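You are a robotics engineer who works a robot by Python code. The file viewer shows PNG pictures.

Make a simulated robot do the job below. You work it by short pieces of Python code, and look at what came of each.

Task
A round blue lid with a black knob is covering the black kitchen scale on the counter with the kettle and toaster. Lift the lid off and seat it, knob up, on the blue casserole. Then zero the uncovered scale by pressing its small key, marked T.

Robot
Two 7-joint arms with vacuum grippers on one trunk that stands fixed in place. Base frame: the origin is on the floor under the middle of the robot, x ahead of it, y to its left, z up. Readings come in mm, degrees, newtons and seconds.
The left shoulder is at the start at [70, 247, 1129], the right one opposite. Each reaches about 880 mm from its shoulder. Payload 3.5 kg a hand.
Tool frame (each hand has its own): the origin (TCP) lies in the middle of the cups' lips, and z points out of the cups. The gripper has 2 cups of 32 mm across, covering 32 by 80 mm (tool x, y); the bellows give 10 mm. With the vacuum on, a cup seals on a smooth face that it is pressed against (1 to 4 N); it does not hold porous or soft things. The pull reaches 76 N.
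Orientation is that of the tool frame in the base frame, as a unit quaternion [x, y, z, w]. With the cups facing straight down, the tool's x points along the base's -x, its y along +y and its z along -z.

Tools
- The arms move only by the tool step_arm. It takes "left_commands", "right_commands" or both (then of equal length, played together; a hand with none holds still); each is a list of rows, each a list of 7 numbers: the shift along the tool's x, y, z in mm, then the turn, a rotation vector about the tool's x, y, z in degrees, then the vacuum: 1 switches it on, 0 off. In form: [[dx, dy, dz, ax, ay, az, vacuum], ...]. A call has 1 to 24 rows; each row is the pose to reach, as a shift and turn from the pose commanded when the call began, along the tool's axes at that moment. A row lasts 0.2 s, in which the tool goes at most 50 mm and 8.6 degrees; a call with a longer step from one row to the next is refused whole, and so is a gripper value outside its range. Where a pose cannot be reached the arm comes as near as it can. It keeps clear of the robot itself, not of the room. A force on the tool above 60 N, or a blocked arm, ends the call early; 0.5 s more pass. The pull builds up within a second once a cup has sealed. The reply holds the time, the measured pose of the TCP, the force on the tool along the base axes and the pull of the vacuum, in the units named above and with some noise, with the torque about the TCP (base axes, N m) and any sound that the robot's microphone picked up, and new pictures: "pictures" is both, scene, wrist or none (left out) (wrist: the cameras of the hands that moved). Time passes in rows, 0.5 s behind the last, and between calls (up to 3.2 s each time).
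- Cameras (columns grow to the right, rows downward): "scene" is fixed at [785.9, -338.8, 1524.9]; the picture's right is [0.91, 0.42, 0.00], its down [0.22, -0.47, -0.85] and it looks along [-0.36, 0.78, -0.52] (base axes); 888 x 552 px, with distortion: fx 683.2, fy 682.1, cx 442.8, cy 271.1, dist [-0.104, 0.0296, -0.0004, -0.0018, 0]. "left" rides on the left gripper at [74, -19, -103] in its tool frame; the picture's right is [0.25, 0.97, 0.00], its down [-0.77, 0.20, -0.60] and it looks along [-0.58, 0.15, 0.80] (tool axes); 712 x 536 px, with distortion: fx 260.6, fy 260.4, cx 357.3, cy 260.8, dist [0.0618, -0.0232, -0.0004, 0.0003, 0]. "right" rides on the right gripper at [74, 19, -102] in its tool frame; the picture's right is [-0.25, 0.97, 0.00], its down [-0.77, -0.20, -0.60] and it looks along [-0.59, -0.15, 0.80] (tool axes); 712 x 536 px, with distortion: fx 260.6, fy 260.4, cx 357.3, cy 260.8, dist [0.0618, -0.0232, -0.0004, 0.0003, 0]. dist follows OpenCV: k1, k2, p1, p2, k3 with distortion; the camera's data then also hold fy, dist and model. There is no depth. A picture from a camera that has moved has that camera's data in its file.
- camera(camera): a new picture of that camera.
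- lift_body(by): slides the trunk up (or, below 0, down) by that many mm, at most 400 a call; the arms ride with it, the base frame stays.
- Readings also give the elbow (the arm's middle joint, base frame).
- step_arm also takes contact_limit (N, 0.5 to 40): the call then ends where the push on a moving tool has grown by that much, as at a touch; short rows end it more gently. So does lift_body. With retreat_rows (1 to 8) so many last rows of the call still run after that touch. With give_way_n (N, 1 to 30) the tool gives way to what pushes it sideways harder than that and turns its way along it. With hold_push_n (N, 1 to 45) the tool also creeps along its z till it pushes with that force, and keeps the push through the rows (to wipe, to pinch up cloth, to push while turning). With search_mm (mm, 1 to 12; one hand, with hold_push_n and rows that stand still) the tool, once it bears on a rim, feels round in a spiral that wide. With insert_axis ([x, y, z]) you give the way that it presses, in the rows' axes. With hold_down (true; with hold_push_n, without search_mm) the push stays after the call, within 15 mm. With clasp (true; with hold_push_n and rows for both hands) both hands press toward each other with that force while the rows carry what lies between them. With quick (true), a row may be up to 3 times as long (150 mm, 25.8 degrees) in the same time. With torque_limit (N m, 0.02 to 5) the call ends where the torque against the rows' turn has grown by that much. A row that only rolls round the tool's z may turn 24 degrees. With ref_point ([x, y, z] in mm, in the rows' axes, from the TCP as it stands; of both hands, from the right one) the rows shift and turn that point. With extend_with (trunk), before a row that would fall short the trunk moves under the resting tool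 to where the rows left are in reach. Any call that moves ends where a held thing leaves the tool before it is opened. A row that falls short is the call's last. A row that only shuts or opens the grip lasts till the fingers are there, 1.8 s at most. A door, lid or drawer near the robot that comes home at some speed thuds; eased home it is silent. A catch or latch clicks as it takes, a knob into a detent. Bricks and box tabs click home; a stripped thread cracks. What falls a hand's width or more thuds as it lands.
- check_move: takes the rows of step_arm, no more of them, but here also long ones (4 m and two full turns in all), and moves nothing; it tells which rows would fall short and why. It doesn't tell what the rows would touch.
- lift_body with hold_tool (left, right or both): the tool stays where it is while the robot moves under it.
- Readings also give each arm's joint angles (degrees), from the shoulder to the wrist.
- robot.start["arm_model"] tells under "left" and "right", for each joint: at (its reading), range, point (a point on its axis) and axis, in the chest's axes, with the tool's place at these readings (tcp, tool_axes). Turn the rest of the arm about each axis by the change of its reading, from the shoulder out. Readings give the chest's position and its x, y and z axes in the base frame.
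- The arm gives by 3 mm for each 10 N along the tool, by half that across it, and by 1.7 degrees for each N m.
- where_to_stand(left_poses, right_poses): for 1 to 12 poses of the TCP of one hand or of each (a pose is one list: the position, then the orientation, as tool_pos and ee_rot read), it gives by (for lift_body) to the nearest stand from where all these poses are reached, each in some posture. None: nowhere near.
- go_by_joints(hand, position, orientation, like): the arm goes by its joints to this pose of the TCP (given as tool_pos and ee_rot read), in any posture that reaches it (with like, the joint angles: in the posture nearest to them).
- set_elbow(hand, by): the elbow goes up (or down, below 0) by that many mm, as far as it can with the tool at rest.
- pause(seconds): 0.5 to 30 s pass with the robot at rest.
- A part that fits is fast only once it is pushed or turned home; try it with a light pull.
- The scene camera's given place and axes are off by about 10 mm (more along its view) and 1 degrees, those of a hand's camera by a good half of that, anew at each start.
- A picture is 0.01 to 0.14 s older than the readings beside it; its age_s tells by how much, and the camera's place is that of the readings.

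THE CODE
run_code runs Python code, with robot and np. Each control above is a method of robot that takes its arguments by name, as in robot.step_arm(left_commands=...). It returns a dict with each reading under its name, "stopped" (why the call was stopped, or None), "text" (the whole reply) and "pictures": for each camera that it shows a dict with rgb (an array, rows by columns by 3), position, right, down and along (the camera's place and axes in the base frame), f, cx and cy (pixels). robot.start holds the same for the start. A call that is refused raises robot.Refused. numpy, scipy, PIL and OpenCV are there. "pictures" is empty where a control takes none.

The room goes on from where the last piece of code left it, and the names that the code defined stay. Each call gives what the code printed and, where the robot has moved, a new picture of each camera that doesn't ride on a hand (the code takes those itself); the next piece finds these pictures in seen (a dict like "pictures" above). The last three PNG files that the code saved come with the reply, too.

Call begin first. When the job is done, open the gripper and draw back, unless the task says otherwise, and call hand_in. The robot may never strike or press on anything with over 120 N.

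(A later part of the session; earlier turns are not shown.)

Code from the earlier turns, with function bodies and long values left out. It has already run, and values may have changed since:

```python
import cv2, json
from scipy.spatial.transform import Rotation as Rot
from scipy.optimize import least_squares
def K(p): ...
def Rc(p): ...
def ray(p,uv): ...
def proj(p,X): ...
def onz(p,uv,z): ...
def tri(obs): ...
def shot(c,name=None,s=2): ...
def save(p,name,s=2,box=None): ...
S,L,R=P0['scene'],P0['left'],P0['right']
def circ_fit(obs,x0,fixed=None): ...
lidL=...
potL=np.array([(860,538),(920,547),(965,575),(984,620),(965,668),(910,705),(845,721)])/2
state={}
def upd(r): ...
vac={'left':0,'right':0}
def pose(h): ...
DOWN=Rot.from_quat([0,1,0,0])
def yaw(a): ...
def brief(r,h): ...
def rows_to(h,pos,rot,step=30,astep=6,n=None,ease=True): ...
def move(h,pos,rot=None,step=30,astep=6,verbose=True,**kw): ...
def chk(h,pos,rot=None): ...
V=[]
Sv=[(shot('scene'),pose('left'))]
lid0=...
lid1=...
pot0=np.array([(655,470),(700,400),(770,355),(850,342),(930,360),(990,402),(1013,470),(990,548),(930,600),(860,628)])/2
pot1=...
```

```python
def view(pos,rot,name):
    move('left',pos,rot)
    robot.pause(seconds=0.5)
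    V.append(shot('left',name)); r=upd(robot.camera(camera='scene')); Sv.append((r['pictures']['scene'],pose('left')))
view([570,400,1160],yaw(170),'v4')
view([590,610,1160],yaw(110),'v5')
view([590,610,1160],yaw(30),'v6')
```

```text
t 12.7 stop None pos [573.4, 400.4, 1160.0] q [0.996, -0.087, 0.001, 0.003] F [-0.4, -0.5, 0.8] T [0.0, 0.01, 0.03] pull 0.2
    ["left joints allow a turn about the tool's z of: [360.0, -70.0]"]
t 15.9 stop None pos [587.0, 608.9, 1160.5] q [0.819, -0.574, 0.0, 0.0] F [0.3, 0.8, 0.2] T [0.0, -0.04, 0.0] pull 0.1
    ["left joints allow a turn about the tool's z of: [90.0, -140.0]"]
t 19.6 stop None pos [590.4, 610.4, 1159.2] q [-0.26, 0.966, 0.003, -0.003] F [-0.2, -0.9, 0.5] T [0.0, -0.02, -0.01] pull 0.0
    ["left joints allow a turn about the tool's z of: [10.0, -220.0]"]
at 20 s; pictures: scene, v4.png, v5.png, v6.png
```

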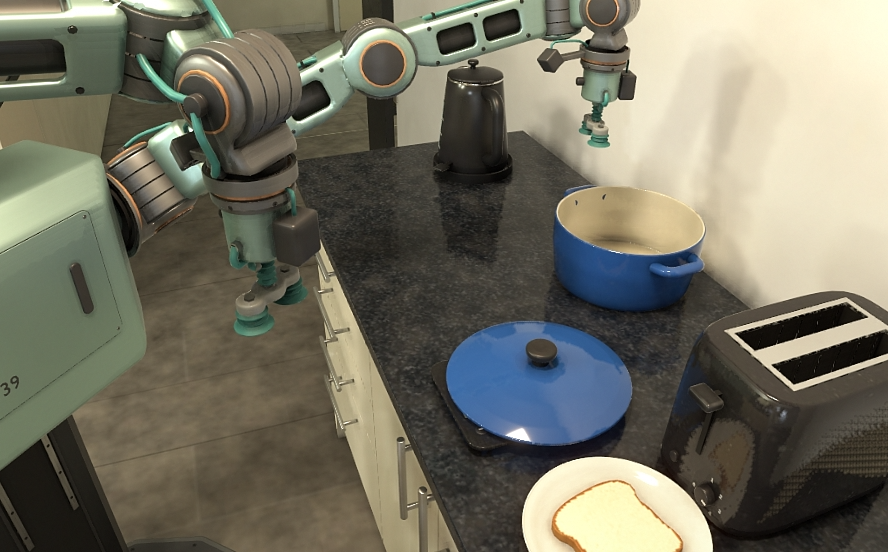

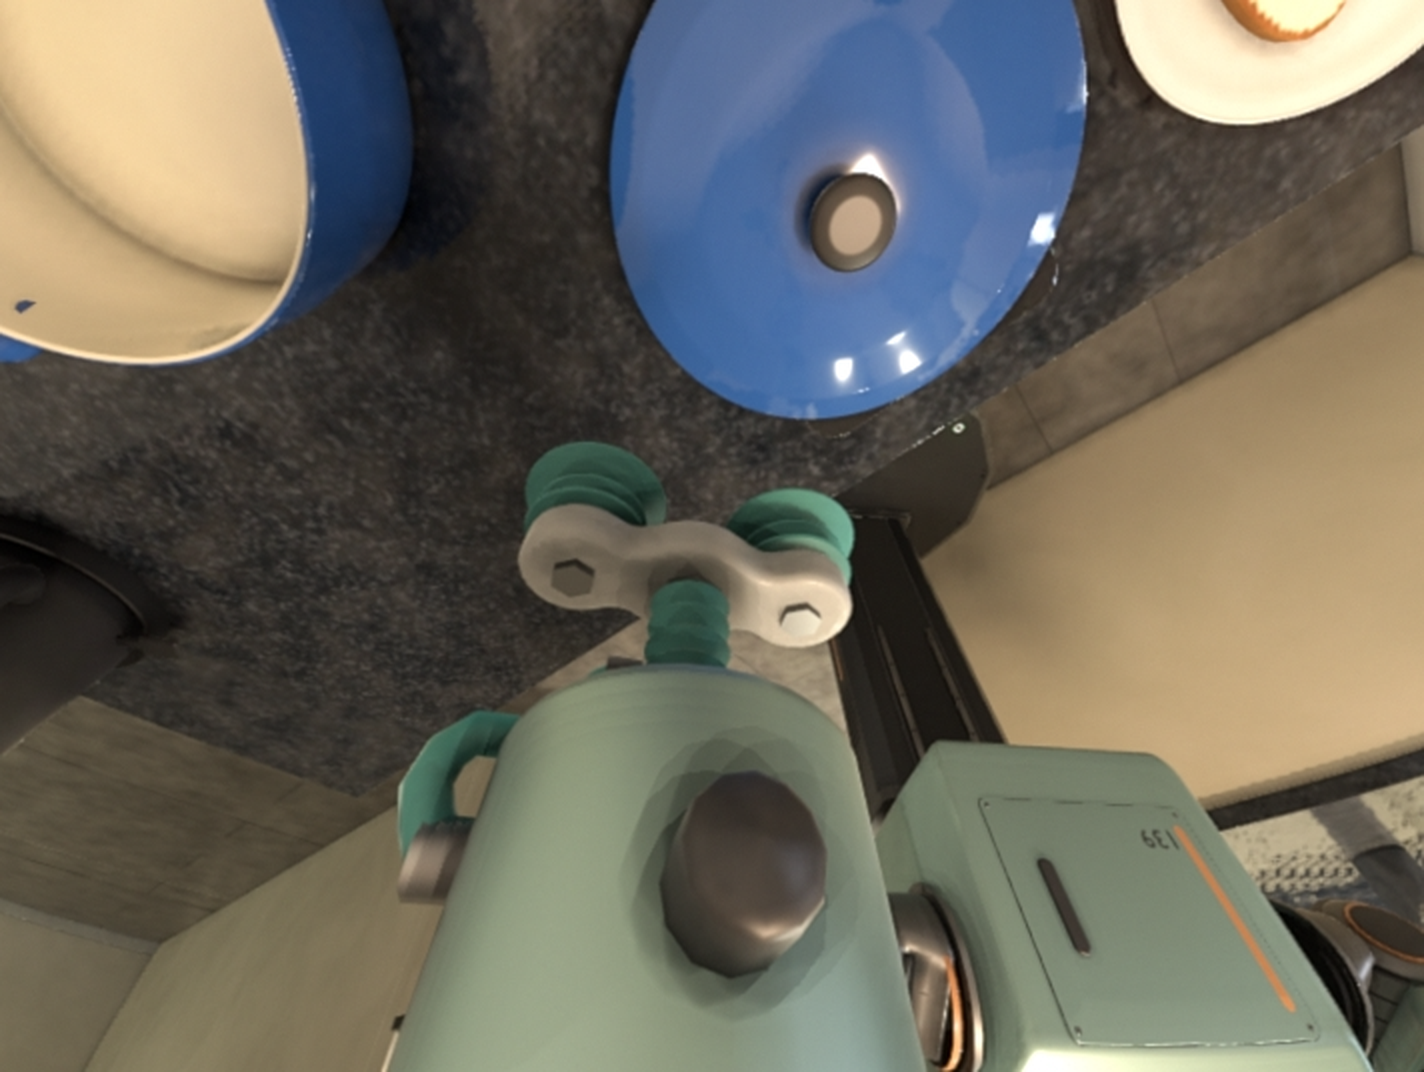

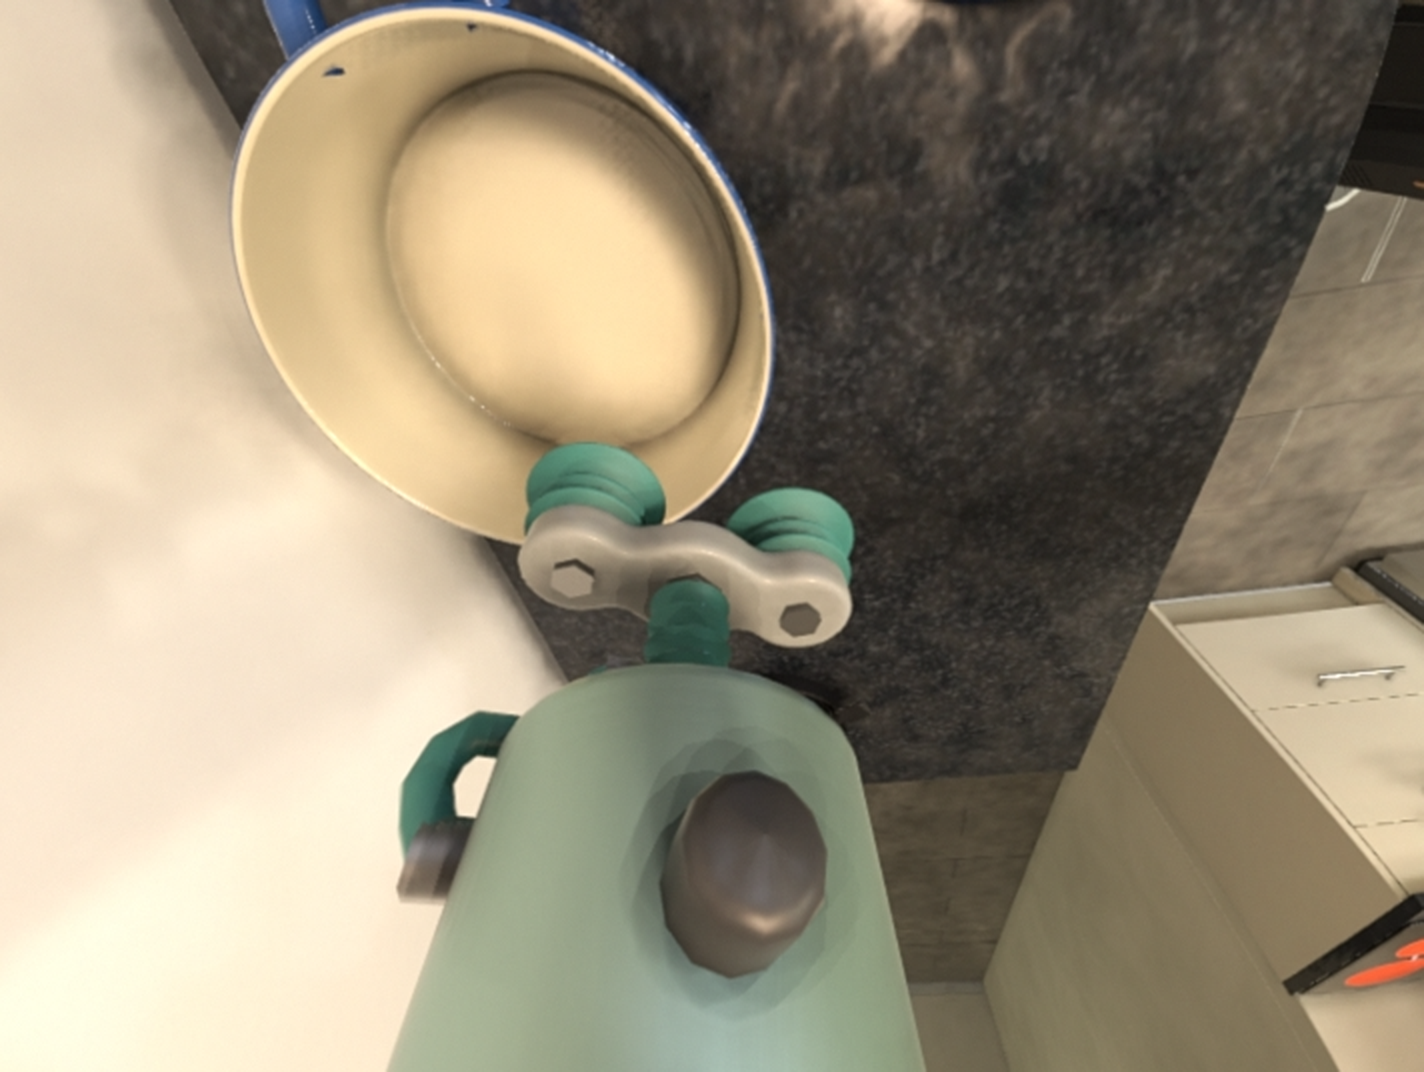

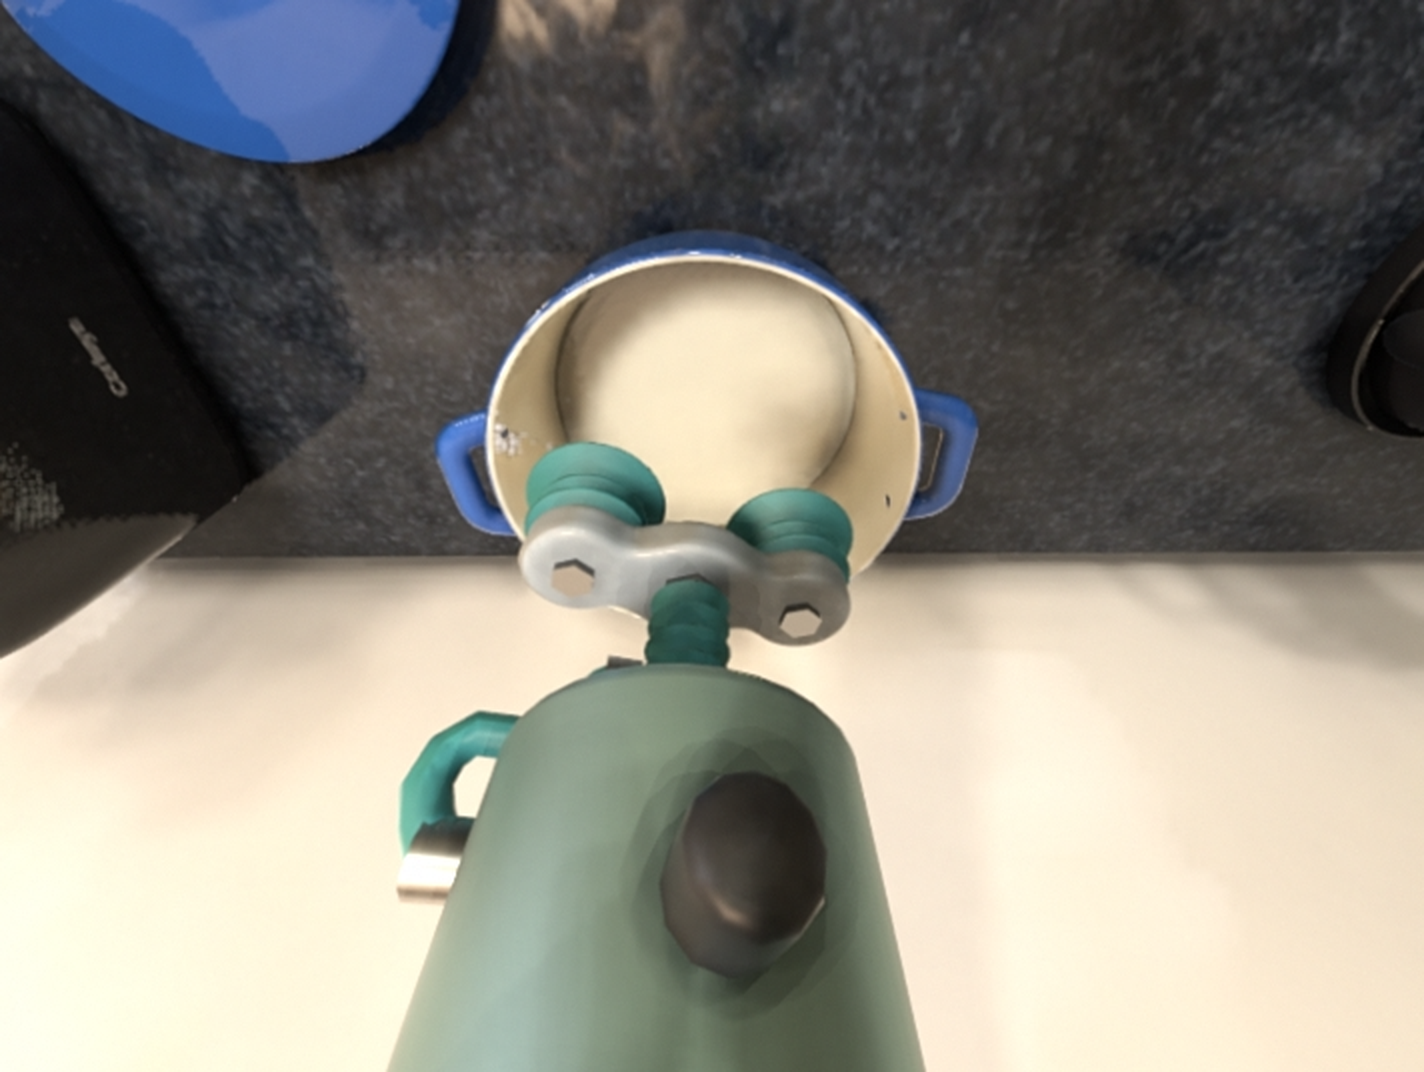

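```python
from scipy.ndimage import map_coordinates, gaussian_filter
print(state['left_elbow'],state['left_joint angles'])
gm=np.zeros((536,712),np.uint8)
cv2.fillPoly(gm,[(np.array([(380,1072),(390,900),(390,780),(460,700),(520,700),(590,650),(600,615),(512,590),(515,480),(550,435),(630,435),(675,490),(680,510),(720,510),(745,480),(830,480),(862,520),(860,620),(820,655),(745,650),(745,665),(850,715),(880,800),(935,1072)])/2).astype(np.int32)],1)
def corr(p,c):
    q=dict(p); Rm=Rc(p); U,_,Vt=np.linalg.svd(Rm); Rm=U@Vt
    q['position']=np.array(p['position'])+Rm.T@c[3:6]
    Rn=Rot.from_rotvec(c[:3],degrees=True).as_matrix()@Rm
    q['right'],q['down'],q['along']=Rn
    return q
def circle(x,n=120,nrm=None):
    t=np.linspace(0,2*np.pi,n,endpoint=False)
    X=np.c_[x[3]*np.cos(t),x[3]*np.sin(t),np.zeros(n)]
    if len(x)>4: X=Rot.from_rotvec([x[4],x[5],0],degrees=True).apply(X)
    return X+np.array(x[:3])
def feat(p,kind):
    a=p['rgb'].astype(float)
    if kind=='lid': f=a[...,2]-a[...,0]*0.8
    else: f=a[...,0]
    return gaussian_filter(f,0.6)
def edges(p,x,kind,w=6,thr=8,mask=gm,n=120):
    f=feat(p,kind); X=circle(x,n); x2=np.array(x,float).copy(); x2[3]+=1
    front=((X-p['position'])@np.array(p['along']))/np.linalg.norm(X-p['position'],axis=1)>0.45
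    uv=proj(p,X); tn=np.roll(uv,-1,0)-np.roll(uv,1,0); nn=np.c_[tn[:,1],-tn[:,0]]; nn/=np.linalg.norm(nn,axis=1)[:,None]
    nn*=np.sign(((proj(p,circle(x2,n))-uv)*nn).sum(1))[:,None]
    s=np.arange(-w,w+.01,.25); out=[]
    H,W=f.shape
    for u,nv,fr in zip(uv,nn,front):
        pts=u+s[:,None]*nv
        if not fr or pts.min()<1 or pts[:,0].max()>W-2 or pts[:,1].max()>H-2: continue
        if mask is not None and mask[pts[:,1].astype(int),pts[:,0].astype(int)].any(): continue
        v=map_coordinates(f,[pts[:,1],pts[:,0]],order=3 if 0 else 1)
        g=-np.gradient(gaussian_filter(v,2),s); i=g.argmax()
        if g[i]>thr and 1<i<len(s)-2: out.append(pts[i])
    return np.array(out).reshape(-1,2)
def cres(p,uv,x):
    # approx pixel residual
    if len(uv)==0: return np.zeros(0)
    Rm=Rot.from_rotvec([x[4],x[5],0],degrees=True) if len(x)>4 else Rot.identity()
    d=Rm.inv().apply(ray(p,uv)); o=Rm.inv().apply(np.array(p['position'])-x[:3])
    X=o+d*(-o[2]/d[:,2])[:,None]
    r=np.hypot(X[:,0],X[:,1]); Y=X*(x[3]/r)[:,None]; Y[:,2]=0
    tn=np.c_[-Y[:,1],Y[:,0],0*r]; nn=np.cross(Y-o,tn); nn/=np.linalg.norm(nn,axis=1)[:,None]
    return (nn*d).sum(1)*p['f']
views=[L]+V
knob={0:(224,251),1:(295/2,309/2),2:(576/2,252/2),3:(703/2,354/2),4:(576/2,160/2),5:(856/2,224/2)}
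xl=np.array([618,327,924,123,0,0.]); xp=np.array([657,671,1009,121.]); cL=np.zeros(6); xk=np.array([620,324,966.])
for it,w in enumerate([9,5,3]):
    El=[edges(corr(p,cL),xl,'lid',w) for p in views]; Ep=[edges(corr(p,cL),xp,'pot',w,thr=20) for p in views]
    def res(z):
        c=z[:6];o=[]
        for i,p in enumerate(views):
            q=corr(p,c); o+= [cres(q,El[i],z[6:12]),cres(q,Ep[i],z[12:16])]
            if i in knob: o.append(3*(proj(q,z[16:19])[0]-np.array(knob[i])+0.25))
        o.append(c[:3]/0.6); o.append(c[3:]/5)
        return np.concatenate(o)
    s=least_squares(res,np.r_[cL,xl,xp,xk],loss='soft_l1',f_scale=0.7)
    cL,xl,xp,xk=s.x[:6],s.x[6:12],s.x[12:16],s.x[16:]
    print(cL.round(2),xl.round(1),xp.round(1),xk.round(1),np.sqrt(np.mean(s.fun**2)),[len(e) for e in El],[len(e) for e in Ep])
for i,p in enumerate(views):
    q=corr(p,cL); print(i,[ (round(float(np.mean(r)),2),round(float(np.std(r)),2)) if len(r) else None for r in (cres(q,El[i],xl),cres(q,Ep[i],xp))], (proj(q,xk)[0]-knob[i]).round(1) if i in knob else '')
```

```text
[317.9, 456.1, 1283.3] [127.3, 34.3, -17.5, 24.0, -41.1, -98.2, 33.1]
[ 0.13  0.13  0.31  5.81 -3.22 -0.2 ] [6.149e+02 3.299e+02 9.243e+02 1.236e+02 5.000e-01 0.000e+00] [ 652.   671.3 1010.6  120.1] [614.6 330.3 972.1] 0.5342793321619569 [83, 120, 86, 87, 74, 81, 0, 40] [27, 64, 89, 47, 18, 36, 74, 69]
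[ 0.11  0.13  0.3   5.93 -3.47  0.3 ] [6.147e+02 3.301e+02 9.239e+02 1.236e+02 5.000e-01 0.000e+00] [ 651.9  671.3 1010.2  120.1] [614.6 330.4 971.4] 0.5179519566147965 [85, 120, 93, 88, 75, 86, 0, 40] [26, 63, 88, 46, 23, 40, 82, 73]
[ 0.12  0.13  0.3   5.9  -3.64  0.42] [ 6.147e+02  3.301e+02  9.238e+02  1.235e+02  4.000e-01 -0.000e+00] [ 651.9  671.3 1010.1  120.1] [614.6 330.4 971.2] 0.4703320195176139 [85, 120, 93, 91, 75, 86, 0, 41] [26, 63, 88, 46, 25, 40, 87, 74]
0 [(-0.07, 0.43), (0.7, 0.51)] [-0.8  1.5]
1 [(-0.1, 0.35), (-0.01, 0.35)] [-0.2  0.2]
2 [(0.03, 0.31), (-0.31, 0.26)] [ 1.2 -1.2]
3 [(0.02, 0.34), (0.04, 0.27)] [-0.6 -0. ]
4 [(-0.07, 0.24), (0.17, 0.22)] [ 1.1 -0.6]
5 [(0.17, 0.37), (-0.19, 0.34)] [-0.9 -0.4]
6 [None, (0.01, 0.4)] 
7 [(-0.14, 0.22), (0.17, 0.31)]
at 20 s; pictures: none, as the robot has not moved
```

```python
np.set_printoptions(suppress=True,precision=2)
Q=[corr(p,cL) for p in views]
hl={0:(471,388),1:(366,223),2:(577,168),3:(657,230),4:(640,57),5:(868,168)}
def hit(q,uv,h,pw):
    z=935
    for _ in range(30):
        X=onz(q,uv,z)[0]; r=np.hypot(*(X[:2]-xl[:2])); z=xl[2]+h*(1-(r/xl[3])**pw)
    return X,r
# lamp from the counter's reflection
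d=ray(Q[0],np.array((527,125))/2)[0]; X0=onz(Q[0],np.array((527,125))/2,890)[0]; d0=d*[1,1,-1]
d=ray(Q[1],np.array((490,50))/2)[0]; X1=onz(Q[1],np.array((490,50))/2,890)[0]; d1=d*[1,1,-1]
print(X0,d0,X1,d1)
for zl in (2400,2600):
    lamp=X0+d0*(zl-890)/d0[2]; print('lamp',lamp, X1+d1*(zl-890)/d1[2])
    for i,uv in hl.items():
        X,r=hit(Q[i],np.array(uv)/2,22,2)
        a=lamp-X;a/=np.linalg.norm(a); b=Q[i]['position']-X;b/=np.linalg.norm(b); n=a+b;n/=np.linalg.norm(n)
        er=(X[:2]-xl[:2])/r
        print(i,'r',round(r),'radial tilt',np.degrees(np.arcsin(n[:2]@er)).round(1),'tang',np.degrees(np.arcsin(n[:2]@[-er[1],er[0]])).round(1))
save(S,'z',5,(420,300,650,460))
save(R,'z2',4,(480,60,712,270))
```

```text
[361.74 360.2  890.  ] [ 0.08 -0.26  0.96] [468.54 414.44 890.  ] [ 0.01 -0.31  0.95]
lamp [ 492.5   -52.05 2400.  ] [ 491.79  -74.01 2400.  ]
0 r 87 radial tilt 14.8 tang -0.3
1 r 59 radial tilt 10.6 tang 0.1
2 r 33 radial tilt 5.4 tang 0.3
3 r 54 radial tilt 8.1 tang -0.1
4 r 40 radial tilt 6.9 tang -0.3
5 r 21 radial tilt -1.2 tang -0.8
lamp [ 509.81 -106.65 2600.  ] [ 494.87 -138.71 2600.  ]
0 r 87 radial tilt 14.4 tang -0.3
1 r 59 radial tilt 10.2 tang -0.2
2 r 33 radial tilt 4.9 tang 0.5
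3 r 54 radial tilt 7.8 tang 0.3
4 r 40 radial tilt 6.6 tang 0.2
5 r 21 radial tilt -0.6 tang -0.6
at 20 s; pictures: z.png, z2.png
```

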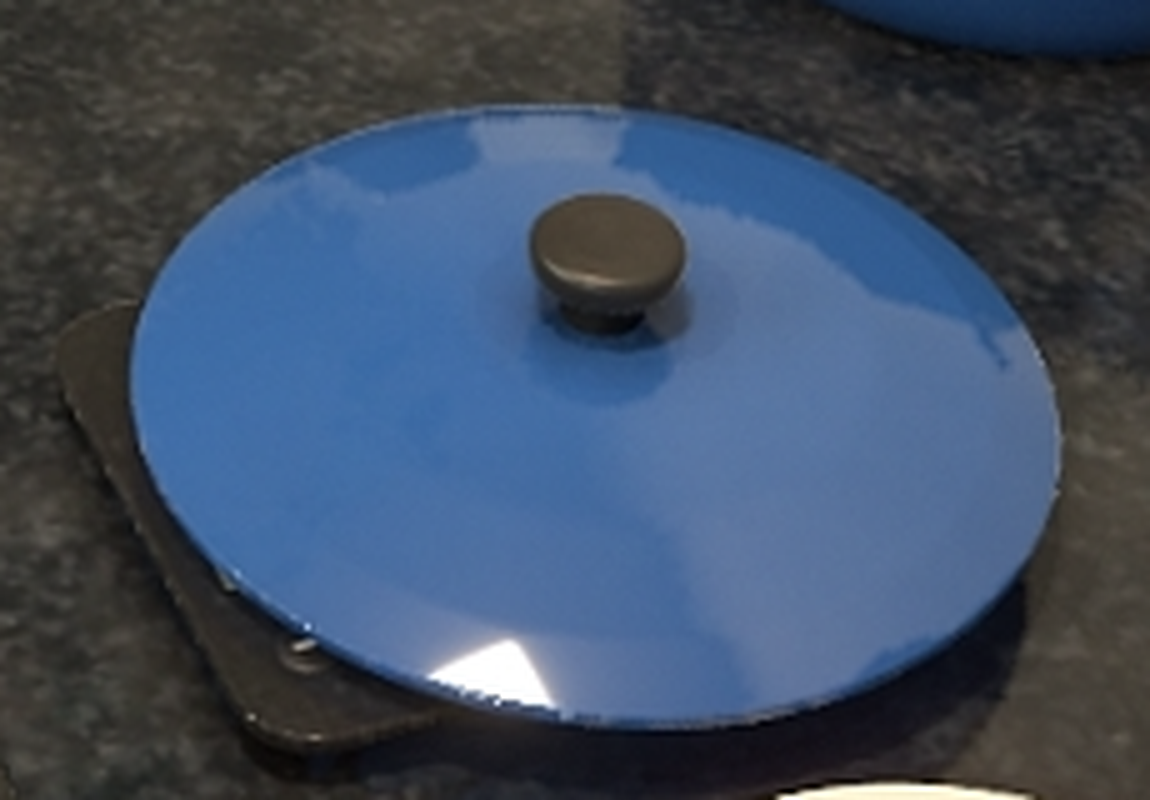

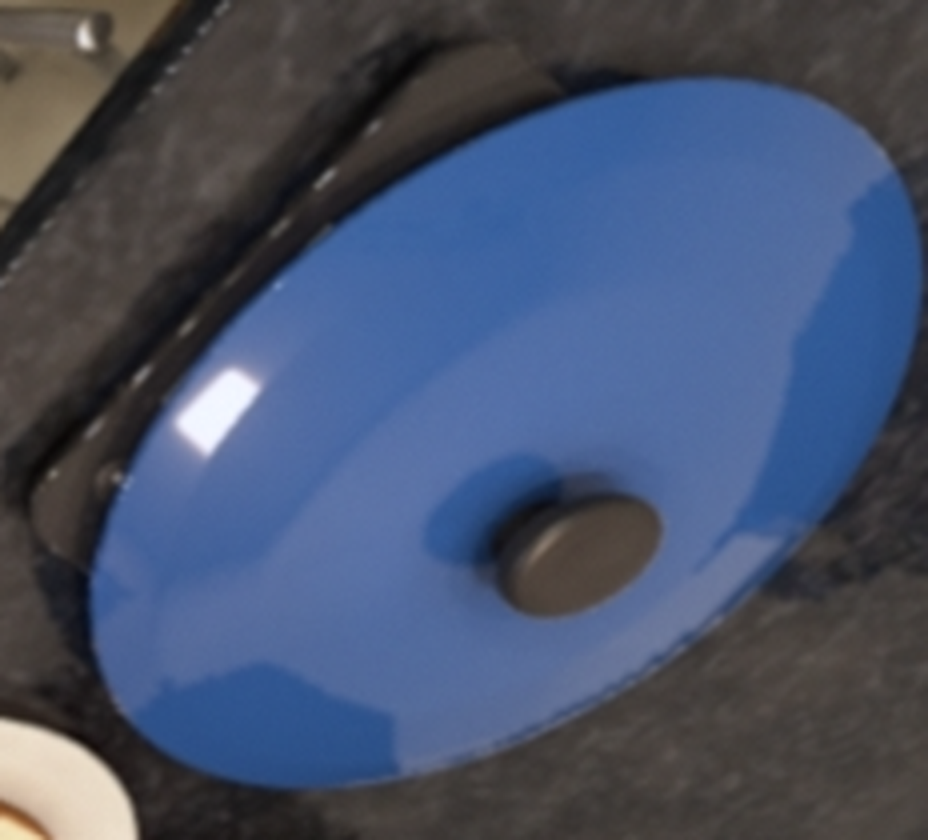

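```python
ang=36; u=np.array([np.cos(np.radians(ang)),np.sin(np.radians(ang)),0]); rg=41
Rg=yaw(ang)*Rot.from_rotvec([0,-7,0],degrees=True)
zt=Rg.apply([0,0,1]); print(zt)
G=np.array([614.7,330.2,946.3-(rg**2+24**2)/680])-rg*u
Gp=G+np.array([651.9-614.7,671.3-330.2,1012-924])
print(G,Gp)
chk('left',Gp+[0,0,45],Rg); chk('left',Gp+[8,8,-5],Rg); chk('left',G+[0,0,100],Rg); chk('left',G,Rg)
move('left',[580,400,1120],Rg)
move('left',G-45*zt,Rg,step=20)
print(state['left_elbow'],state['left_joint angles'])
p=shot('left','a')
```

```text
[ 0.1   0.07 -0.99]
[581.53 306.1  942.98] [ 618.73  647.2  1030.98]
every row is in reach
every row is in reach
every row is in reach
every row is in reach
t 22.2 stop None pos [578.5, 400.7, 1121.7] q [-0.309, 0.949, 0.018, 0.062] F [0.4, 1.0, 0.5] T [-0.01, 0.0, -0.01] pull 0.1
    ["left joints allow a turn about the tool's z of: [230.0, -190.0]"]
t 26.0 stop None pos [578.5, 302.9, 989.1] q [-0.309, 0.949, 0.017, 0.056] F [-0.1, 0.5, -0.2] T [-0.02, 0.01, 0.04] pull 0.1
    ["left joints allow a turn about the tool's z of: [100.0, -160.0]"]
[316.6, 208.5, 1390.4] [141.4, -7.2, -17.0, 99.2, -16.4, -37.3, 38.5]
at 26 s; pictures: scene, a.png
```

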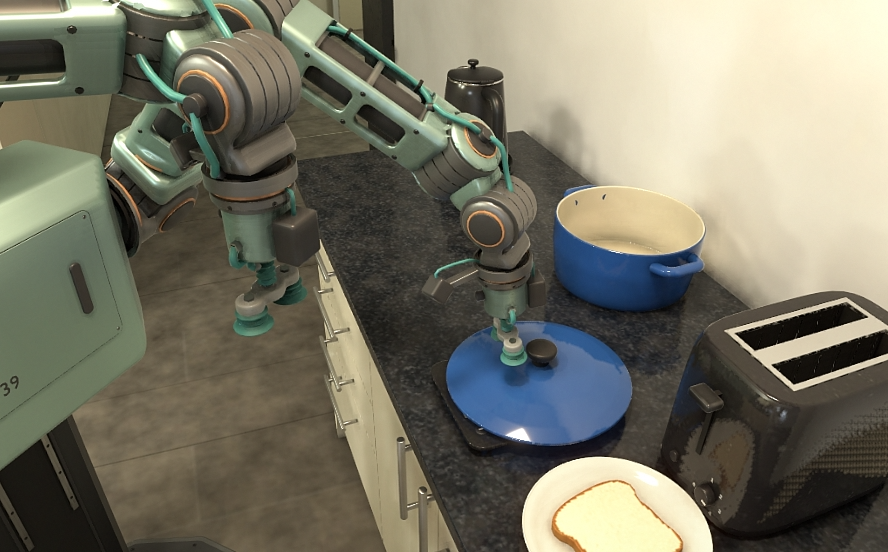

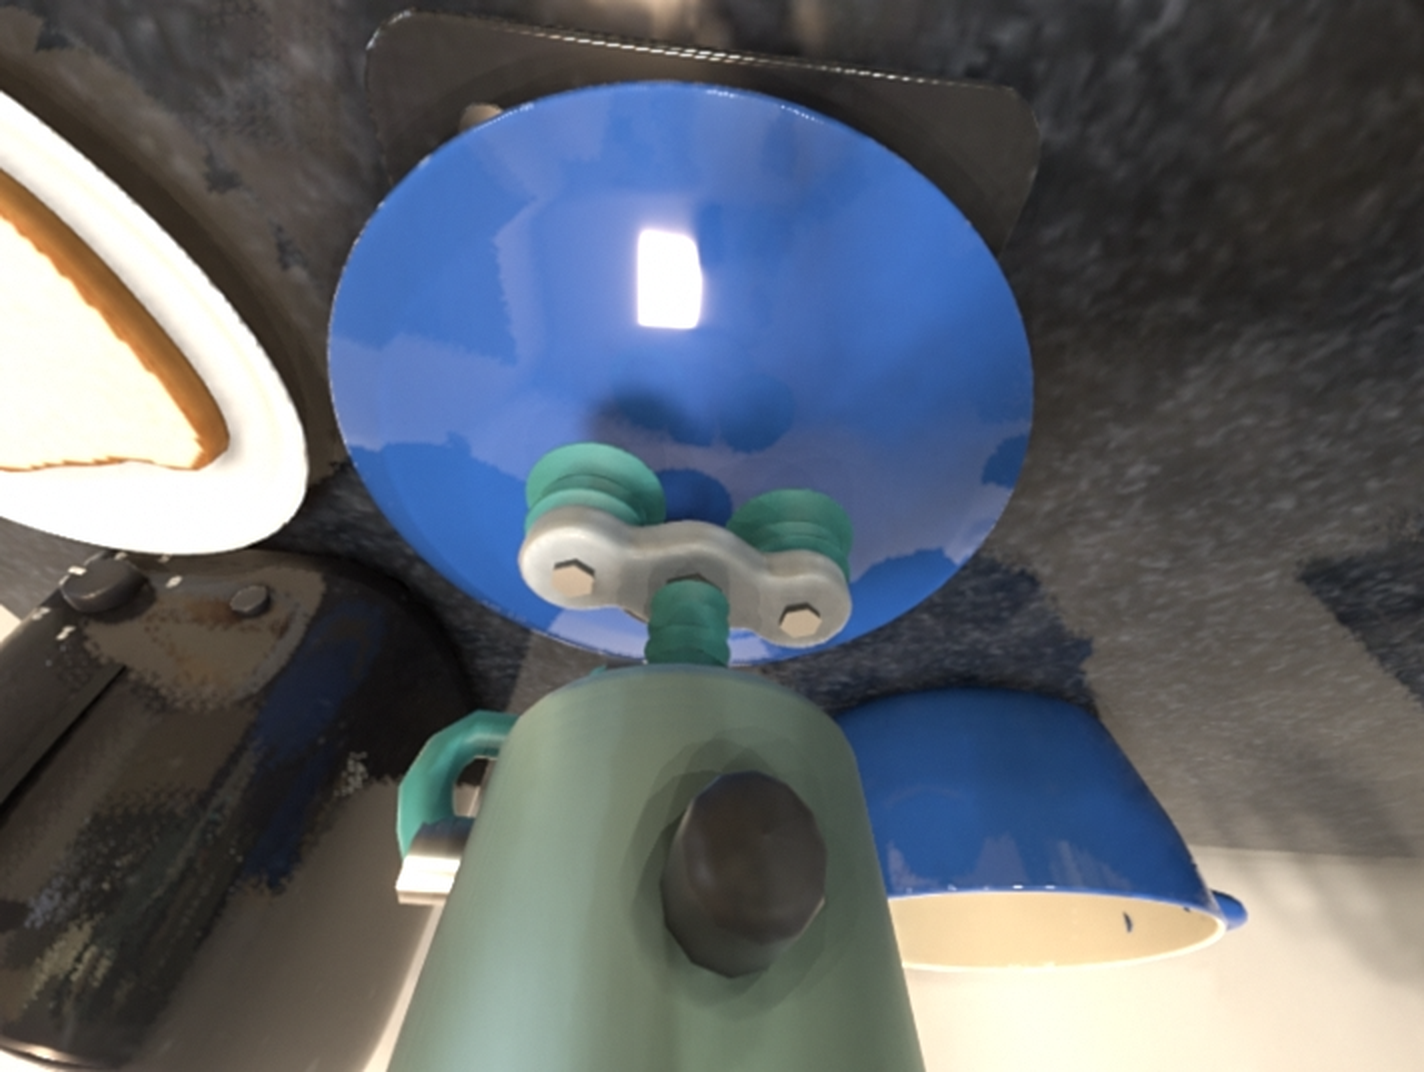

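```python
def fitlid(p,x0,w=5,free=(0,1,2),kind='lid',thr=8):
    q=corr(p,cL); x=np.array(x0,float).copy(); free=list(free)
    for ww in (w,3):
        E=edges(q,x,kind,ww,thr=thr,n=180)
        def f(z):
            y=x.copy(); y[free]=z; return cres(q,E,y)
        s=least_squares(f,x[free],loss='soft_l1',f_scale=0.7); x[free]=s.x
    return x,len(E),float(np.std(s.fun))
print(fitlid(p,xl), fitlid(p,xl,free=(0,1,2,4,5)))
move('left',G-14*zt,Rg,step=10)
r=upd(robot.pause(seconds=1)); brief(r,'left')
rows=[[0,0,1.5*(i+1),0,0,0,0] for i in range(14)]
r=upd(robot.step_arm(left_commands=rows,contact_limit=3)); brief(r,'left')
r=upd(robot.pause(seconds=1)); brief(r,'left')
p=shot('left','a'); save(shot('scene'),'z',4,(400,230,660,460))
```

```text
(array([613.62, 332.49, 924.17, 123.52,   0.38,  -0.  ]), 149, 0.289833298846043) (array([613.29, 332.85, 924.16, 123.52,   0.01,  -0.24]), 148, 0.13869608836544364)
t 27.3 stop None pos [582.0, 303.6, 955.0] q [-0.308, 0.949, 0.022, 0.059] F [1.0, -0.5, 0.2] T [-0.01, -0.01, 0.02] pull 0.0
    ["left joints allow a turn about the tool's z of: [110.0, -160.0]"]
t 28.3 stop None pos [581.8, 303.5, 955.2] q [-0.308, 0.949, 0.022, 0.059] F [-0.1, 0.4, 0.6] T [-0.03, 0.0, 0.02] pull 0.1
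t 30.6 stop stopped in row 9 (left hand): the force on the tool changed by as much as was asked; the commanded pose now lies on the row's line, as far along as the tool got pos [579.7, 304.4, 945.9] q [-0.308, 0.949, 0.022, 0.06] F [-2.0, 0.1, 1.7] T [0.02, 0.01, -0.03] pull 0.1
    ["left joints allow a turn about the tool's z of: [120.0, -160.0]", "stopped in row 9 (left hand): the force on the tool changed by as much as was asked; the commanded pose now lies on the row's line, as far along as the tool got"]
t 31.6 stop None pos [579.8, 304.4, 946.0] q [-0.308, 0.949, 0.022, 0.06] F [-1.7, -0.3, 2.5] T [0.0, -0.03, 0.02] pull 0.2
at 32 s; pictures: scene, a.png, z.png
```

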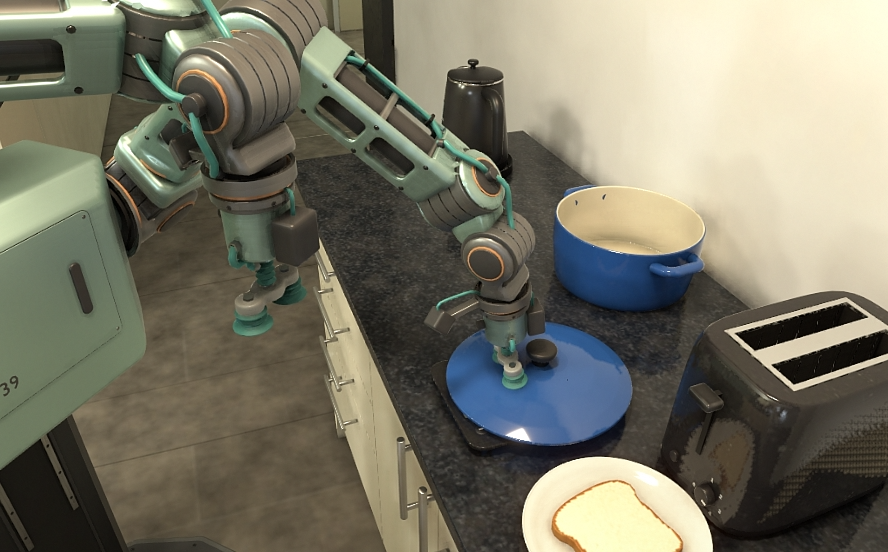

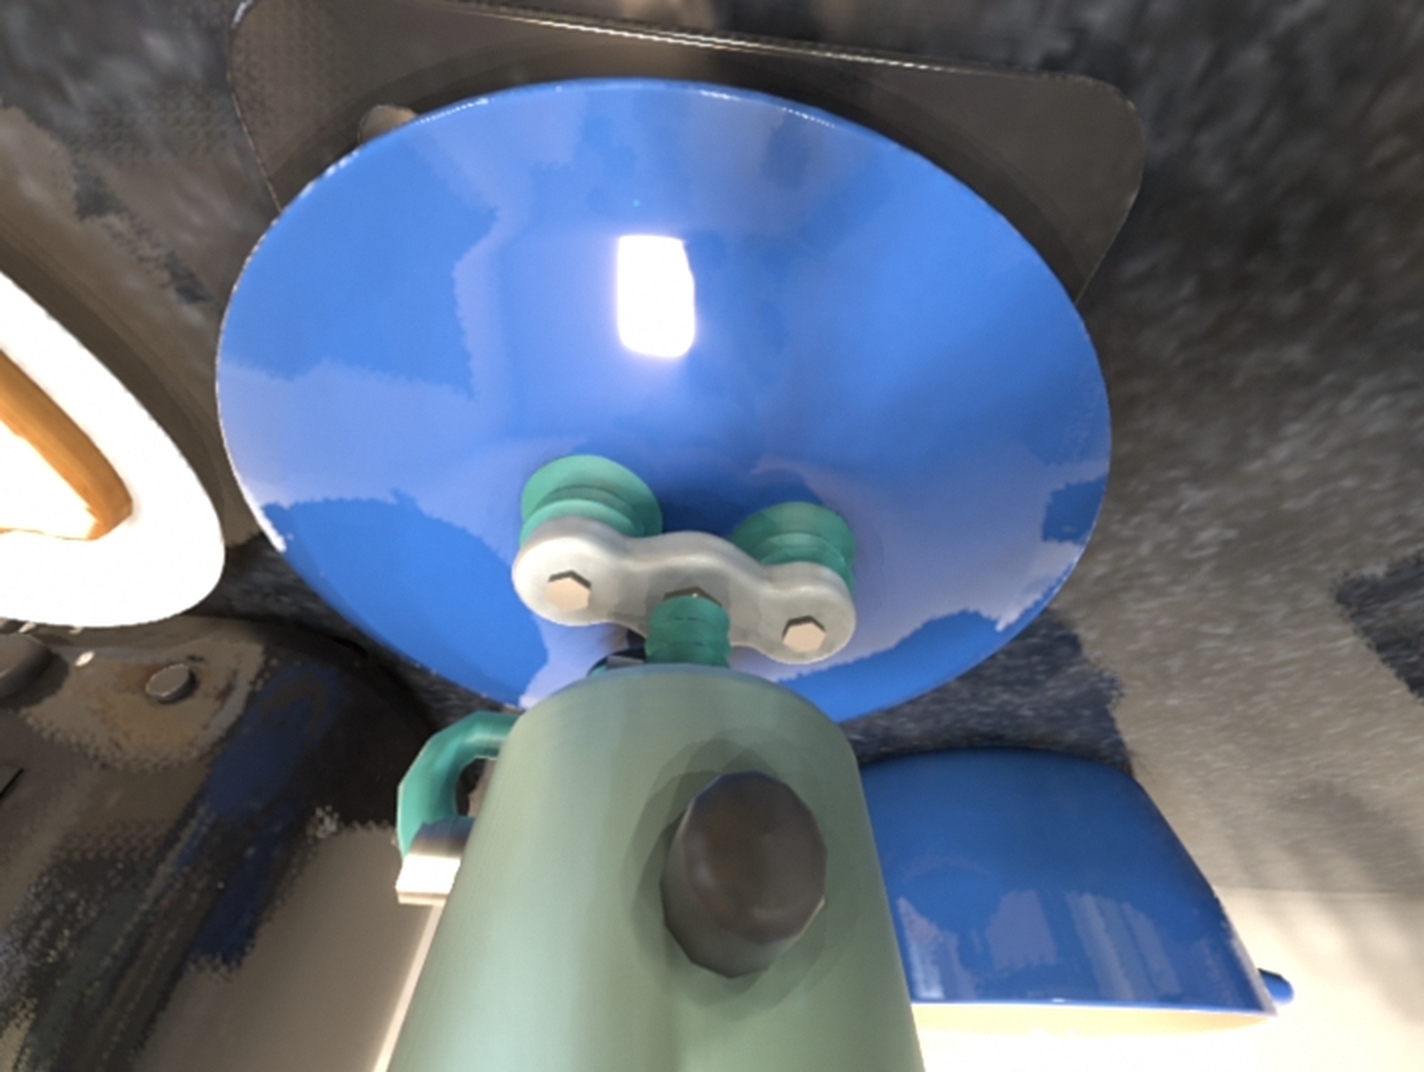

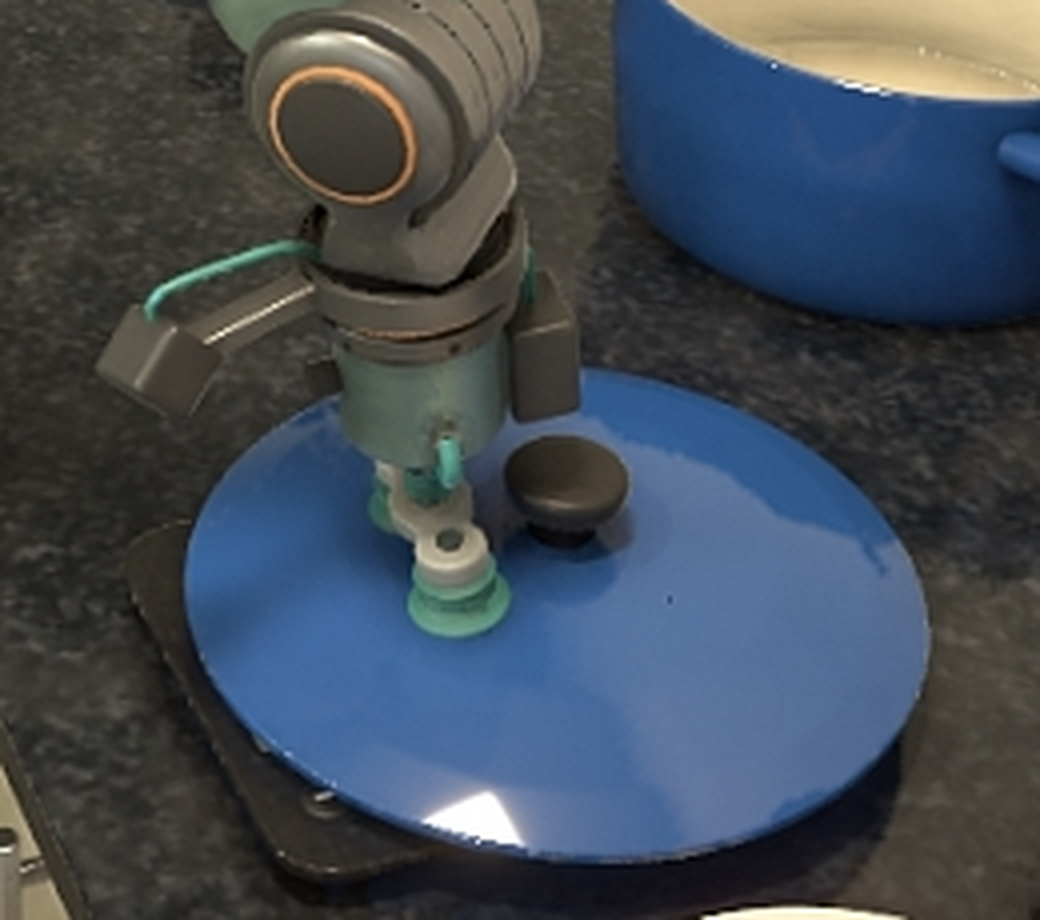

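```python
print(fitlid(p,xl,free=(0,1,2,4,5)))
vac['left']=1
r=upd(robot.step_arm(left_commands=[[0,0,0,0,0,0,1]]*6)); brief(r,'left')
r=upd(robot.pause(seconds=1)); brief(r,'left')
p=shot('left'); print(fitlid(p,xl,free=(0,1,2,4,5)))
```

```text
(array([613.83, 332.64, 925.17, 123.52,  -0.08,  -0.  ]), 138, 0.23900146709104103)
t 33.2 stop None pos [579.5, 304.2, 945.5] q [-0.308, 0.949, 0.025, 0.066] F [-1.1, -0.4, 0.3] T [0.3, -0.38, 0.05] pull 75.7
    ["left joints allow a turn about the tool's z of: [120.0, -160.0]"]
t 34.2 stop None pos [579.5, 304.2, 945.6] q [-0.308, 0.949, 0.025, 0.066] F [-0.7, 0.2, 1.7] T [0.29, -0.37, 0.03] pull 75.9
(array([613.82, 332.31, 924.42, 123.52,  -0.02,  -0.14]), 139, 0.23024042511734039)
at 34 s; pictures: scene
```

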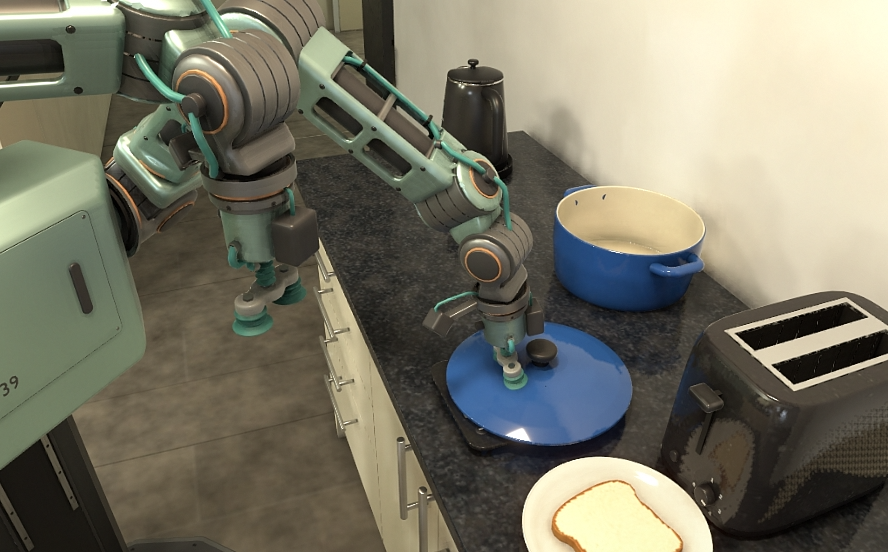

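```python
def rel(h,dbase,n,rvbase=(0,0,0),ref=None,**kw):
    p0,R0=pose(h); d=R0.inv().apply(np.array(dbase,float)); rv=R0.inv().apply(np.array(rvbase,float))
    rows=[[float(x) for x in np.r_[d*(i+1)/n,rv*(i+1)/n]]+[vac[h]] for i in range(n)]
    if ref is not None: kw['ref_point']=[float(x) for x in R0.inv().apply(np.array(ref)-p0)]
    r=upd(robot.step_arm(**{h+'_commands':rows},**kw)); brief(r,h); return r
def wait(t=1,h='left'):
    r=upd(robot.pause(seconds=t)); brief(r,h); return r
rel('left',[0,0,10],10); wait()
p=shot('left'); print(fitlid(p,xl+[0,0,3,0,0,0],w=9,free=(0,1,2,4,5)))
rel('left',[0,0,12],8); wait()
p=shot('left','a'); lx=fitlid(p,xl+[0,0,14,0,0,0],w=9,free=(0,1,2,4,5)); print(lx)
save(shot('scene'),'z',4,(400,230,660,460))
```

```text
t 36.5 stop None pos [581.0, 305.1, 951.7] q [-0.309, 0.949, 0.021, 0.06] F [1.1, 0.2, -8.1] T [-0.01, -0.14, 0.05] pull 75.4
    ["left joints allow a turn about the tool's z of: [110.0, -160.0]"]
t 37.5 stop None pos [580.8, 305.0, 952.0] q [-0.309, 0.949, 0.022, 0.061] F [-0.1, 0.3, -7.9] T [0.06, -0.17, 0.02] pull 75.3
(array([615.27, 332.27, 928.9 , 123.52,  -1.32,   1.16]), 143, 0.24054800275821028)
t 39.4 stop None pos [581.8, 306.3, 962.0] q [-0.308, 0.95, 0.018, 0.055] F [-0.6, 0.5, -10.6] T [-0.21, 0.2, 0.0] pull 75.8
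    ["left joints allow a turn about the tool's z of: [110.0, -160.0]"]
t 40.4 stop None pos [581.7, 306.2, 962.2] q [-0.308, 0.95, 0.018, 0.055] F [0.4, -0.1, -10.5] T [-0.16, 0.16, 0.03] pull 75.3
(array([613.76, 332.47, 934.35, 123.52,  -3.38,   3.72]), 146, 0.22735378977040954)
at 40 s; pictures: scene, a.png, z.png
```

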